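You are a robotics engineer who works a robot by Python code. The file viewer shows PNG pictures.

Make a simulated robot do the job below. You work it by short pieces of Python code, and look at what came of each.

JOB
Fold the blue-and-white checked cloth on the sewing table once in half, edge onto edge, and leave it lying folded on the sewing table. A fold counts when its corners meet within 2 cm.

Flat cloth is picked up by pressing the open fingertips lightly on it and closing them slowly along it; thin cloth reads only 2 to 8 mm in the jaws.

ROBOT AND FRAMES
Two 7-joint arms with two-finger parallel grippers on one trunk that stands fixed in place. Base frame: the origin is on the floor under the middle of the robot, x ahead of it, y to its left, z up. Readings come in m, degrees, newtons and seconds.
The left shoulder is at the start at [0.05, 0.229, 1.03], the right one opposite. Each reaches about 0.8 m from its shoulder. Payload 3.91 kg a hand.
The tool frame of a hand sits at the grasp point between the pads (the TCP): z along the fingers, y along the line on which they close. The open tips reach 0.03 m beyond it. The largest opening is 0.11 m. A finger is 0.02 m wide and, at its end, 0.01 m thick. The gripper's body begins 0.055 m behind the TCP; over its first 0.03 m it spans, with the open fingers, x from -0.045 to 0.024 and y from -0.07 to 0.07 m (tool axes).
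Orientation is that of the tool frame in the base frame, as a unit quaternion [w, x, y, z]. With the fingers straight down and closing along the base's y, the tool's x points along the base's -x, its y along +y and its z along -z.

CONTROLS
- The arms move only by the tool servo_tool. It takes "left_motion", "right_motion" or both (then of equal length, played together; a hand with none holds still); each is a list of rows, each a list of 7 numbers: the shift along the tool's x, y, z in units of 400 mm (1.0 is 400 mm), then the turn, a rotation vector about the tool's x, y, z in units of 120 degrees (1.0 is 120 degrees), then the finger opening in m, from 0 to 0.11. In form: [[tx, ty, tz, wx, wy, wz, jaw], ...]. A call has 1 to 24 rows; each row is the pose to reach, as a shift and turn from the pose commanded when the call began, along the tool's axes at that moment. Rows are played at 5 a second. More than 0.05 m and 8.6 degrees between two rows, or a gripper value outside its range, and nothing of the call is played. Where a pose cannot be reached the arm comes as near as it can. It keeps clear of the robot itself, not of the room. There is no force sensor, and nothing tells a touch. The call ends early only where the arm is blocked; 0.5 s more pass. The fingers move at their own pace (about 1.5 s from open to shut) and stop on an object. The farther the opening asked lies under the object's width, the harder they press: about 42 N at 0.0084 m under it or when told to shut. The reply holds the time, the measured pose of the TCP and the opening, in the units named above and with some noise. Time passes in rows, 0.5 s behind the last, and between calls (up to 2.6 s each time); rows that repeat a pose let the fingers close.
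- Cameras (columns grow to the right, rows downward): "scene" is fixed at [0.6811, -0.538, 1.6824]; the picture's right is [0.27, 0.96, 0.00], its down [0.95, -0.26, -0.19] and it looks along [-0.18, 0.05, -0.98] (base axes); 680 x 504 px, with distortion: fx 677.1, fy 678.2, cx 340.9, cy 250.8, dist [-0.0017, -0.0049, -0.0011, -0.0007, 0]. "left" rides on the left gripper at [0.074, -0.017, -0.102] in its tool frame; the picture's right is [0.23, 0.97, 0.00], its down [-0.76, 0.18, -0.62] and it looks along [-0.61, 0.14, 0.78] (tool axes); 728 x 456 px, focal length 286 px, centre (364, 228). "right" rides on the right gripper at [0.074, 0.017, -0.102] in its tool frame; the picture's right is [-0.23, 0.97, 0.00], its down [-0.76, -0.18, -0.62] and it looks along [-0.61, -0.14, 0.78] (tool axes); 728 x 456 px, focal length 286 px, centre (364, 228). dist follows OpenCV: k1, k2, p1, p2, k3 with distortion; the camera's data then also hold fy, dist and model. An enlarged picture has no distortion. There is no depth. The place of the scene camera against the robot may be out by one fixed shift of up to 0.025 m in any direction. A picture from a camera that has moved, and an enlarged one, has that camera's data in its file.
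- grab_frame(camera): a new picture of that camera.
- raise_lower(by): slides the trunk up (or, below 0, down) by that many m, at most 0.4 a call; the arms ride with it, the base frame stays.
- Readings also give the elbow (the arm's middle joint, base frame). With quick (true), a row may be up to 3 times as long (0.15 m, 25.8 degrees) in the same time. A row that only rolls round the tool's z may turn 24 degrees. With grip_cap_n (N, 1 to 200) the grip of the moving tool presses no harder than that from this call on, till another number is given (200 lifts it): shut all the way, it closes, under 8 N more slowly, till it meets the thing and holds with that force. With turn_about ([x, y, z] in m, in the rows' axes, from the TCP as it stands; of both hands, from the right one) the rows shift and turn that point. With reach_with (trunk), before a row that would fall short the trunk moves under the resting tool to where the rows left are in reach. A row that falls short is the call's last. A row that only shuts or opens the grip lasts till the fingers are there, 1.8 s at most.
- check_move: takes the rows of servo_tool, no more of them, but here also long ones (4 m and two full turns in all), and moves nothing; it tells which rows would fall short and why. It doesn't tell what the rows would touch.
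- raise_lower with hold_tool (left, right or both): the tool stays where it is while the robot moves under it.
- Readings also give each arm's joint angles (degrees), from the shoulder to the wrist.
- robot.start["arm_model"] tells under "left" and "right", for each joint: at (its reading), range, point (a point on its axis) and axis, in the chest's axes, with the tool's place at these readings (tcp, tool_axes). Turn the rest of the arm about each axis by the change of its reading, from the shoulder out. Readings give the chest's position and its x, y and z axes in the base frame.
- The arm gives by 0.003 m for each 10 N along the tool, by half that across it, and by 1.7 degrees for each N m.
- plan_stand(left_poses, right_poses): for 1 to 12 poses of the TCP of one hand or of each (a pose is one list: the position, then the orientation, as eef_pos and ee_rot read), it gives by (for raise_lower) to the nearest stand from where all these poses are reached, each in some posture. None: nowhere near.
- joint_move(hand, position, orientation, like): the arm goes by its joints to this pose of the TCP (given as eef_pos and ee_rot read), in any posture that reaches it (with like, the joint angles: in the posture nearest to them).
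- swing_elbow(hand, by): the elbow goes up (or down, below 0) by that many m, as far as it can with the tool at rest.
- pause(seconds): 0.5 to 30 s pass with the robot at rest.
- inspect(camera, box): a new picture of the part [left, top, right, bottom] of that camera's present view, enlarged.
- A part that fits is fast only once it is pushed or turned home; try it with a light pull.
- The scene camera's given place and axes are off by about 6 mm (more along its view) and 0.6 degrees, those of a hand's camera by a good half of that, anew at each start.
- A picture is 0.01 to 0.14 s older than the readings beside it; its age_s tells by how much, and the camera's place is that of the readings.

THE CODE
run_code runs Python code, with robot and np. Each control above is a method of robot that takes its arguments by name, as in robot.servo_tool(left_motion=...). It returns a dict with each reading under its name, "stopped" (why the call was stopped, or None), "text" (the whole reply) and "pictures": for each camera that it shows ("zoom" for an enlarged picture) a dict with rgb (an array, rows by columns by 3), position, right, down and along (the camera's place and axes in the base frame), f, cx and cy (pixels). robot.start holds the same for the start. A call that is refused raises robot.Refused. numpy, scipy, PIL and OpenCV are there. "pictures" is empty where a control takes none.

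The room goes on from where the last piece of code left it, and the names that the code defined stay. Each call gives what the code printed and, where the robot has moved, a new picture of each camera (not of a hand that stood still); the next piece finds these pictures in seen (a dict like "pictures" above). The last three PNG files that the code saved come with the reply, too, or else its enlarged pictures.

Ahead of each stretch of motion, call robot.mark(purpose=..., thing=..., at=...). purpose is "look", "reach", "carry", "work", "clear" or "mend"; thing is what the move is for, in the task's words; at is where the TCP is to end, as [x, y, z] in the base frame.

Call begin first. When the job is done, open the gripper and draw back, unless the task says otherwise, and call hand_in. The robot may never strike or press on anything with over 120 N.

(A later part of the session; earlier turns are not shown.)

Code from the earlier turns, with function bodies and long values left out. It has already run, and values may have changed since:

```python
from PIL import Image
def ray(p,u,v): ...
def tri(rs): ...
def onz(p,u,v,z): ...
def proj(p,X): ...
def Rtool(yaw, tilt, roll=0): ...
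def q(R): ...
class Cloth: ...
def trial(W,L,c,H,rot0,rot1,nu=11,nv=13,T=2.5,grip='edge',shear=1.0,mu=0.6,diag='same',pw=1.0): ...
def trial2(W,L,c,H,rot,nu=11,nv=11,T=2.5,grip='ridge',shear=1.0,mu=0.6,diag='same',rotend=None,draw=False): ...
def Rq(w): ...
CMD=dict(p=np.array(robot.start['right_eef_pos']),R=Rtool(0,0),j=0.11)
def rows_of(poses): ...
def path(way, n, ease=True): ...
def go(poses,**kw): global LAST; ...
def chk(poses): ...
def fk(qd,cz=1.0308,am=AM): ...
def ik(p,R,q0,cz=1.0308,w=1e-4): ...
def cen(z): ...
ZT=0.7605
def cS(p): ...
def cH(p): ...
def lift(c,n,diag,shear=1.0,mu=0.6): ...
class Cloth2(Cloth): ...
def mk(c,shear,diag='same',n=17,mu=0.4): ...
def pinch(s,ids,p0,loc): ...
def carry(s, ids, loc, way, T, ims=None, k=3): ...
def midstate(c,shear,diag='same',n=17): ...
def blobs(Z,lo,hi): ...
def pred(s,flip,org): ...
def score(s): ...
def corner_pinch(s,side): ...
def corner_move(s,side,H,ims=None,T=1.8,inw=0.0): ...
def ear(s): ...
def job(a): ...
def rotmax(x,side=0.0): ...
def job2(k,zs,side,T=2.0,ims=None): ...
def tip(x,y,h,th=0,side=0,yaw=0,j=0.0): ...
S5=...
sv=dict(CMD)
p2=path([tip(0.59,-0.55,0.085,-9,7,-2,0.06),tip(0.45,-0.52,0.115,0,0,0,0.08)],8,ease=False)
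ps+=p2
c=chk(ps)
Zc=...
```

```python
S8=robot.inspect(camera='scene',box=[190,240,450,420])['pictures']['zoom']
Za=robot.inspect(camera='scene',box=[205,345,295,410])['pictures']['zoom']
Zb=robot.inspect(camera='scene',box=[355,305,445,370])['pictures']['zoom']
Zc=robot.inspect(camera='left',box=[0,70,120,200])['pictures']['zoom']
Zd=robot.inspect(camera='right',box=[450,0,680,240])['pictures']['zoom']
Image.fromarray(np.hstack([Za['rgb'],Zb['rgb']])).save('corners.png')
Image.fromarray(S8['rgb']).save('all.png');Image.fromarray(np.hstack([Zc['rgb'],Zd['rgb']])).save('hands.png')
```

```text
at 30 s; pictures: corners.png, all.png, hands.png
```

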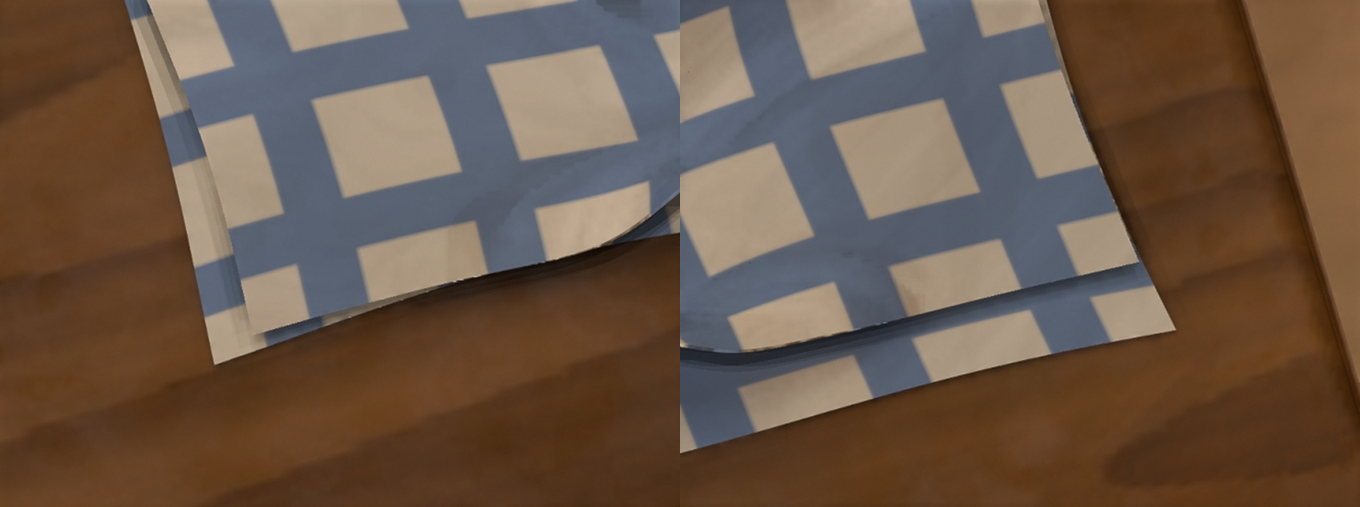

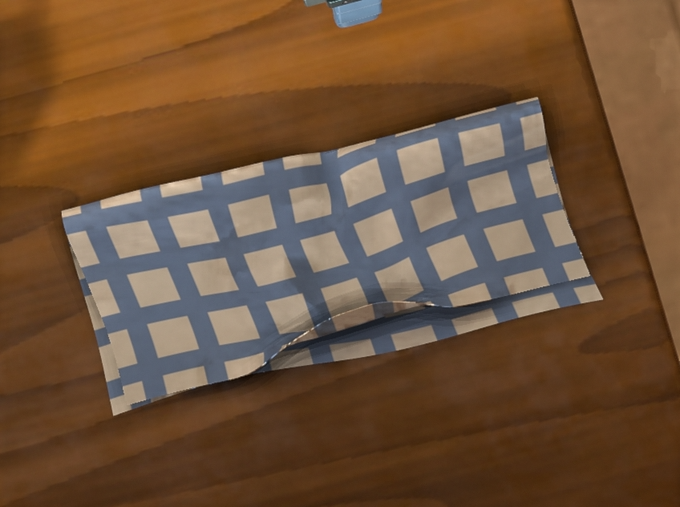

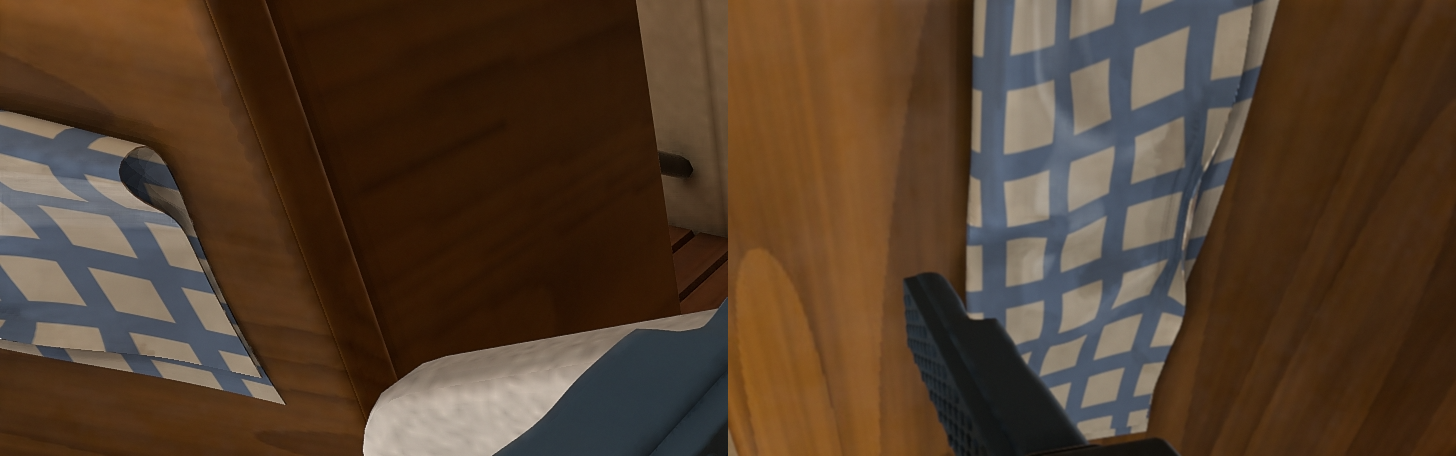

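```python
D_=onz(cS(Za),253,334,ZT+0.003);C_=onz(cS(Za),215,364,ZT)
A_=tri([ray(cS(Zb),1138-680,263),ray(Zc,262,377)])[0];B_=tri([ray(cS(Zb),1176-680,330),ray(Zc,286,404)])[0]
print(D_,C_,np.linalg.norm(D_-C_));print(A_,B_,np.linalg.norm(A_-B_))
Ze=robot.inspect(camera='scene',box=[275,315,385,395])['pictures']['zoom']
Zf=robot.inspect(camera='right',box=[540,50,640,190])['pictures']['zoom']
```

```text
[ 0.6358 -0.6795  0.7635] [ 0.6389 -0.6876  0.7605] 0.009202589281143156
[ 0.6351 -0.4353  0.766 ] [ 0.6483 -0.432   0.7645] 0.013726973882840688
at 30 s; pictures: 131_zoom.png, 132_zoom.png
```

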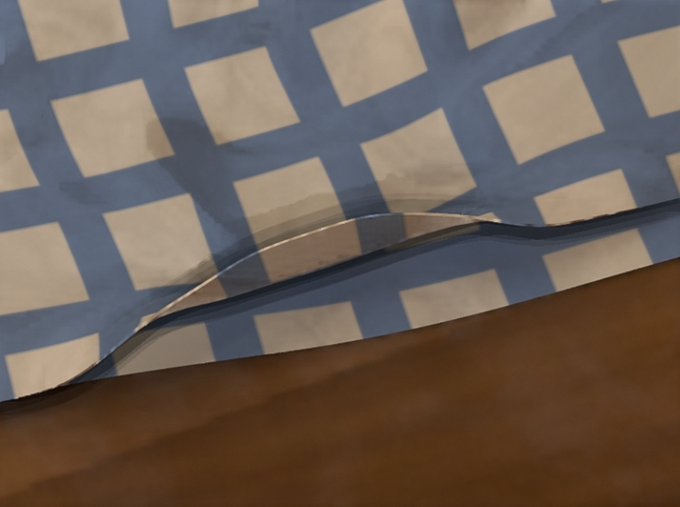

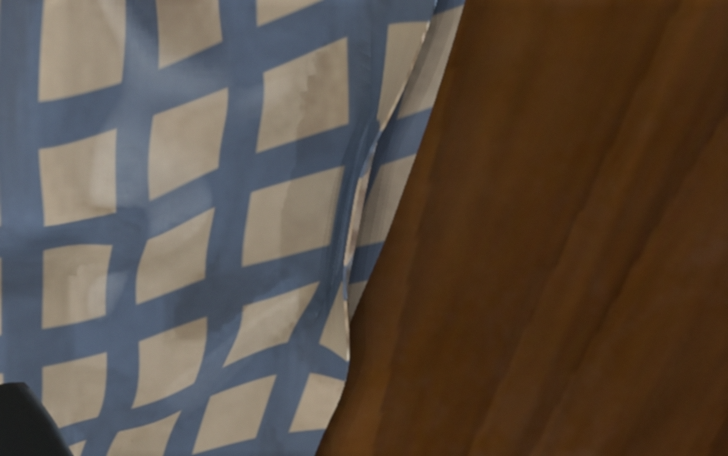

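```python
cur=np.array([(436,5),(420,50),(400,95),(378,135),(360,180),(351,220),(346,260),(346,300),(349,355),(340,400)],float)
tt=np.linspace(0,len(cur)-1,300);cc=np.stack([np.interp(tt,np.arange(len(cur)),cur[:,k]) for k in (0,1)],1)
for uv in ((500,221),(450,215),(403,213),(358,217),(310,231),(257,253),(217,276),(170,305),(120,345)):
    res=[tri([ray(cS(Ze),*uv),ray(cH(Zf),*c)]) for c in cc];k=int(np.argmin([x[1][0] for x in res]));print(uv,res[k][0]-[0,0,ZT],cc[k].round())
print('lip base',onz(cS(Ze),335,265,ZT+0.004),'lower edge',onz(cS(Ze),362,338,ZT))
for a,b in (((283,197),(292,215)),((243,95),(178,258)),((370,52),(186,140)),((420,160),(303,95)),((160,245),(272,322)),((112,128),(170,360))):
    X,e=tri([ray(cS(Ze),*a),ray(cH(Zf),*b)]);print('flap',X-[0,0,ZT],round(e[0],4))
```

```text
(500, 221) [ 0.6292 -0.5164  0.0176] [428.  27.]
(450, 215) [ 0.6253 -0.5263  0.0206] [405.  84.]
(403, 213) [ 0.6222 -0.5359  0.0209] [378. 134.]
(358, 217) [ 0.6205 -0.5453  0.0211] [360. 179.]
(310, 231) [ 0.6206 -0.556   0.0214] [350. 225.]
(257, 253) [ 0.6222 -0.5679  0.0217] [346. 272.]
(217, 276) [ 0.6245 -0.5774  0.0215] [346. 306.]
(170, 305) [ 0.6278 -0.5885  0.021 ] [348. 342.]
(120, 345) [ 0.6328 -0.6012  0.0159] [345. 373.]
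lip base [ 0.6282 -0.5528  0.7645] lower edge [ 0.6447 -0.5513  0.7605]
flap [ 0.6127 -0.5579  0.0094] 0.0022
flap [ 0.5882 -0.5621  0.0077] 0.0004
flap [ 0.5865 -0.5329  0.007 ] 0.0006
flap [ 0.6118 -0.5287  0.0071] 0.0005
flap [ 0.615  -0.5871  0.0074] 0.0012
flap [ 0.5882 -0.5907  0.0101] 0.0011
at 30 s; pictures: none, as the robot has not moved
```

```python
J=0.003
p1=path([tip(0.565,-0.548,0.05,-7,8,0,J),tip(0.602,-0.553,0.0145,-12,11,0,J)],9)
p1=[(p,R,J) for p,R,j in p1]
p2=[tip(0.613,-0.553,0.0125,-13.5,11.5,0,J),tip(0.625,-0.553,0.012,-15,12,0,J),tip(0.637,-0.553,0.012,-17,12,0,J),tip(0.649,-0.553,0.012,-19,12.5,0,J),tip(0.659,-0.553,0.014,-21,13,0,J),tip(0.662,-0.553,0.028,-22,13,0,J),tip(0.655,-0.552,0.05,-21,13,0,J)]
c=chk(p1+p2)
if 'every row' in c['text']:
    robot.mark(purpose='work',thing='blue-and-white checked cloth (smooth the edge)',at=[float(x) for x in p2[-1][0]])
    r=go(p1+p2)
    S9=robot.inspect(camera='scene',box=[190,240,450,420])['pictures']['zoom']
    Zd=robot.inspect(camera='right',box=[180,0,460,280])['pictures']['zoom']
```

```text
every row is in reach
t 33.4 stopped None pos [0.6435, -0.5426, 0.8387] err [-0.001   0.0027  0.0009] rot err [-0.03  0.   -0.07] jaw 0.0028
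  joints [76.3, 42.2, -54.6, 35.9, 53.5, -73.6, 82.3] elbow [0.2866, -0.426, 0.9859] chest [0.0004, 0.0001, 1.0331]
at 33 s; pictures: scene, right, 135_zoom.png, 136_zoom.png
```

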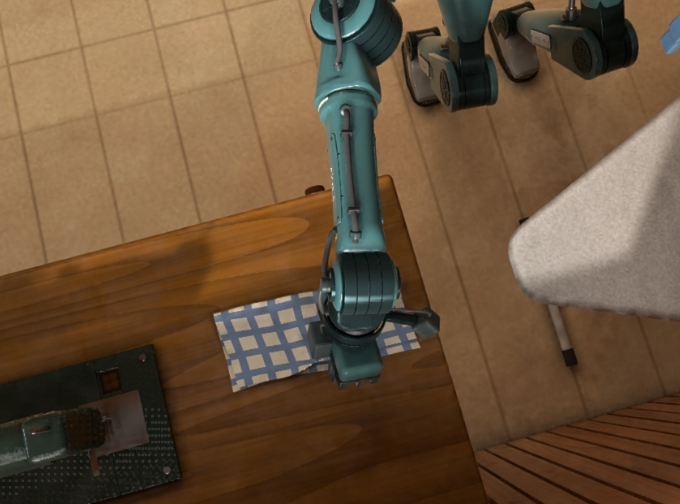

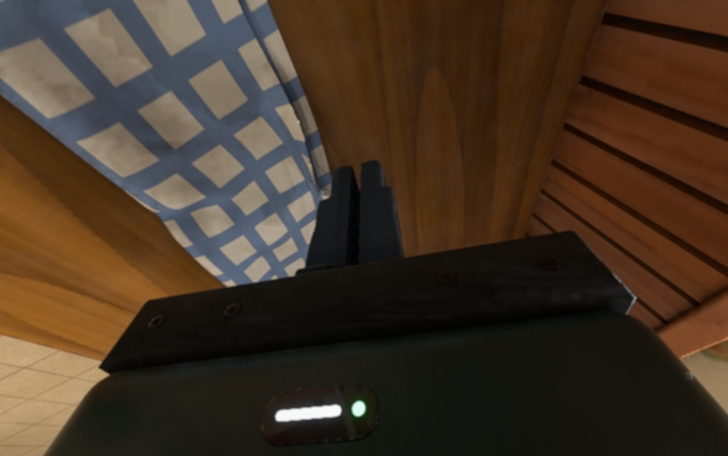

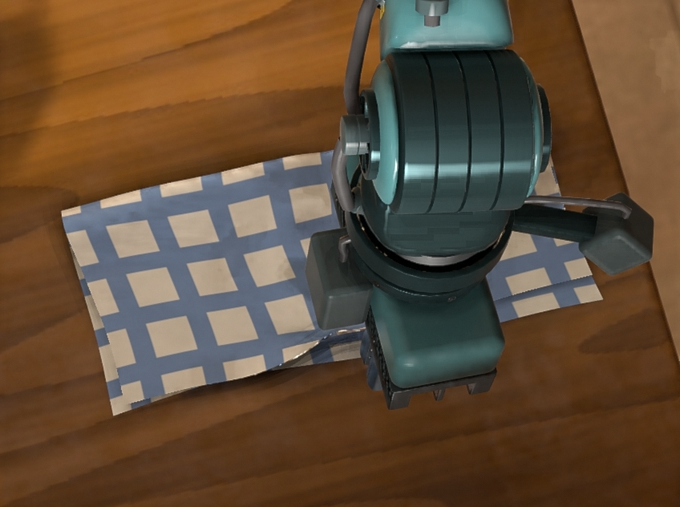

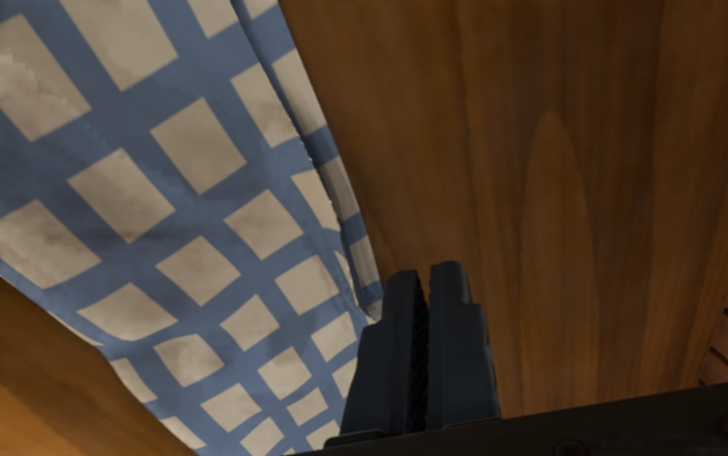

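```python
Zd=robot.inspect(camera='right',box=[250,70,370,220])['pictures']['zoom']
Ze=robot.inspect(camera='scene',box=[270,335,360,400])['pictures']['zoom']
Image.fromarray((((Zd['rgb']/255.)**0.65)*255).astype(np.uint8)).save('h.png');Image.fromarray(Ze['rgb']).save('s.png')
```

```text
at 33 s; pictures: h.png, s.png
```

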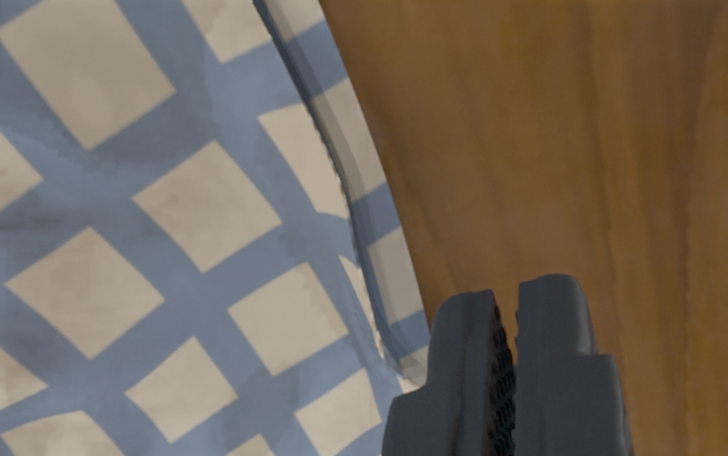

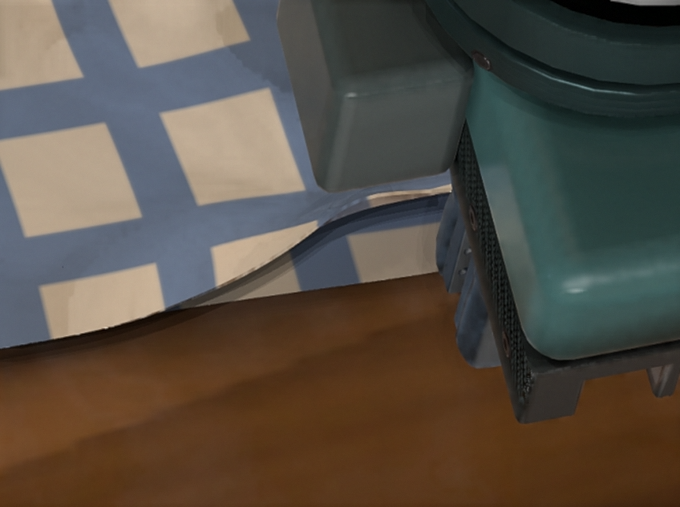

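```python
ps=path([tip(0.60,-0.545,0.09,-12,8,0,0.06),tip(0.40,-0.50,0.16,0,0,0,0.11)],10)
c=chk(ps)
if 'every row' in c['text']:
    robot.mark(purpose='clear',thing='blue-and-white checked cloth',at=[float(x) for x in ps[-1][0]])
    r=go(ps)
    S9=robot.inspect(camera='scene',box=[190,240,450,420])['pictures']['zoom']
    Za=robot.inspect(camera='scene',box=[205,345,295,410])['pictures']['zoom']
    Zb=robot.inspect(camera='scene',box=[355,305,445,370])['pictures']['zoom']
    Zc=robot.inspect(camera='left',box=[0,70,120,200])['pictures']['zoom']
    Image.fromarray(S9['rgb']).save('all.png');Image.fromarray(np.hstack([Za['rgb'],Zb['rgb']])).save('corners.png');Image.fromarray(Zc['rgb']).save('left.png')
```

```text
every row is in reach
t 35.9 stopped None pos [0.399, -0.5025, 0.952] err [-0.001  -0.0025  0.0015] rot err [-0.41 -0.08  0.16] jaw 0.1095
  joints [69.2, 78.2, -44.6, 91.0, 85.5, -115.0, 100.0] elbow [0.1272, -0.5311, 1.0174] chest [-0.0001, 0.0003, 1.0299]
at 36 s; pictures: scene, right, all.png, corners.png, left.png
```

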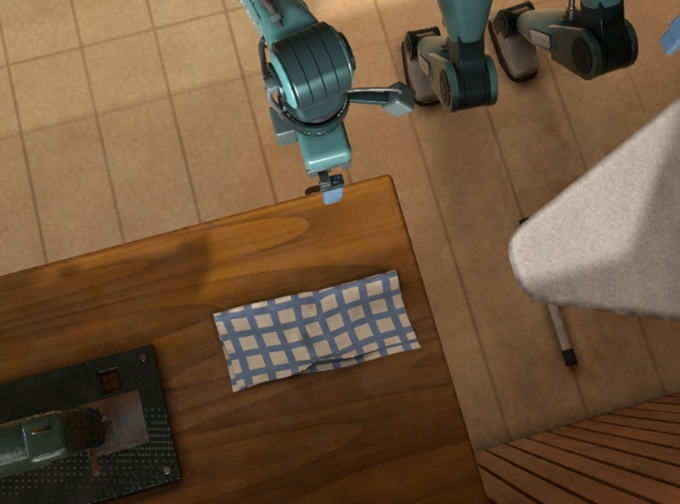

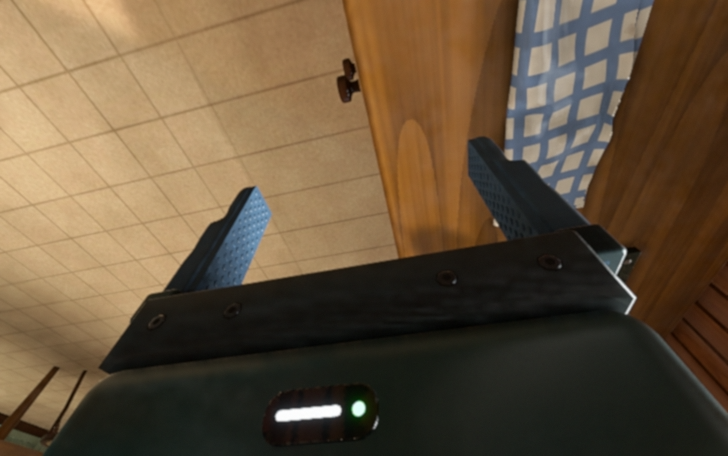

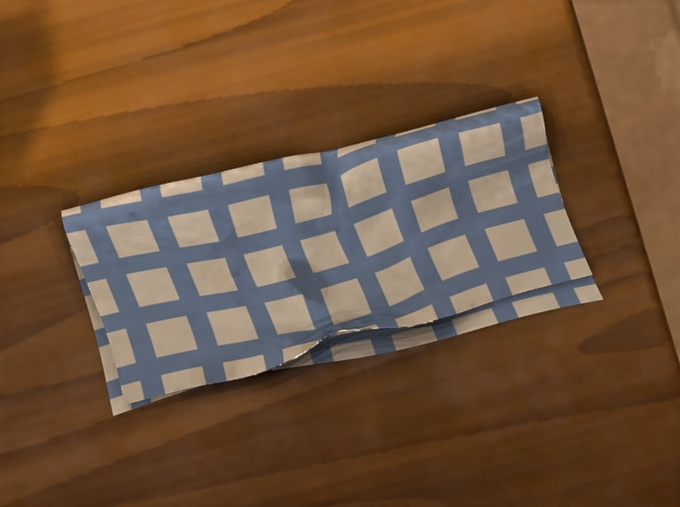

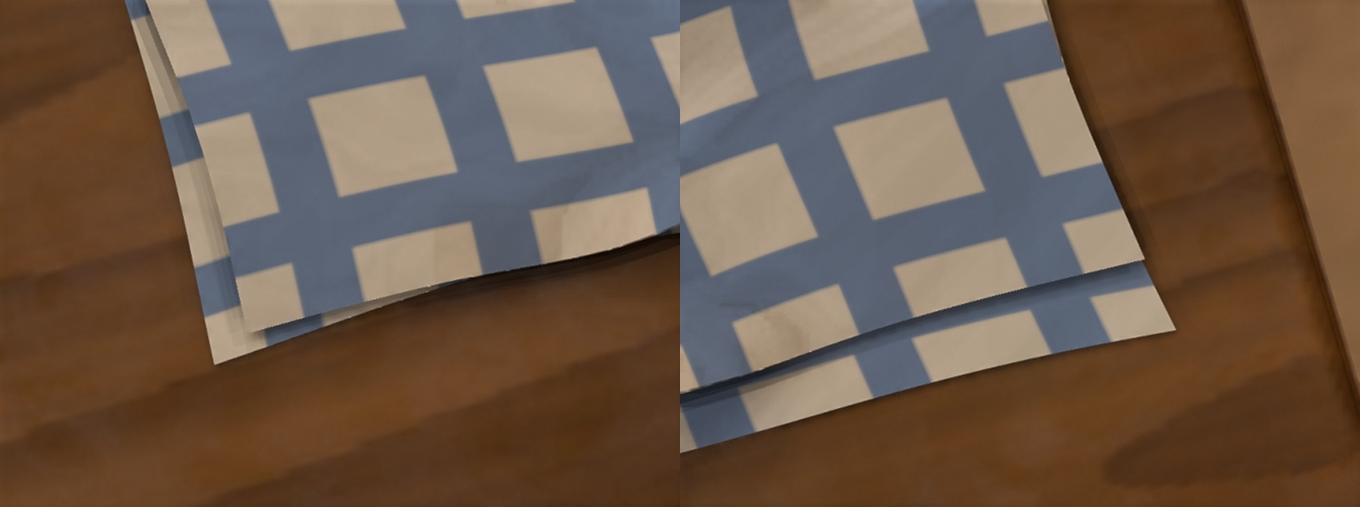

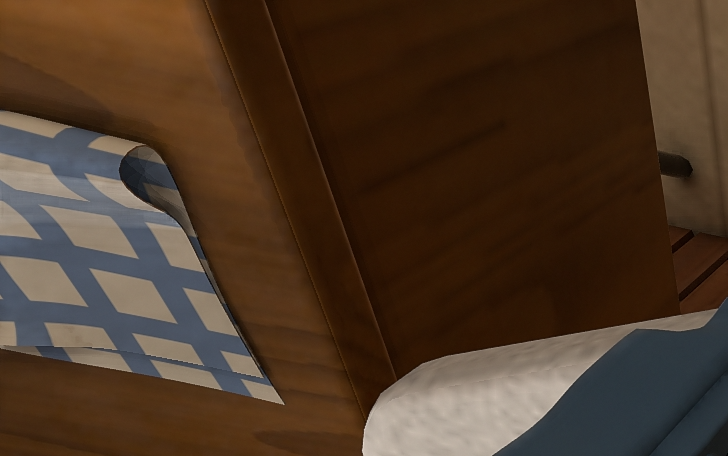

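```python
D_=onz(cS(Za),249,332,ZT+0.003);C_=onz(cS(Za),215,364,ZT)
A_=tri([ray(cS(Zb),1144-680,259),ray(Zc,265,377)])[0];B_=tri([ray(cS(Zb),1176-680,330),ray(Zc,286,404)])[0]
print('right pair',np.linalg.norm(D_-C_),'left pair',np.linalg.norm(A_-B_))
a=robot.grab_frame(camera='scene')['pictures']['scene']
```

```text
right pair 0.00888519388114571 left pair 0.013832471374233308
at 36 s; pictures: none, as the robot has not moved
```

Request:
hand_in()

```text
Handed in.
```

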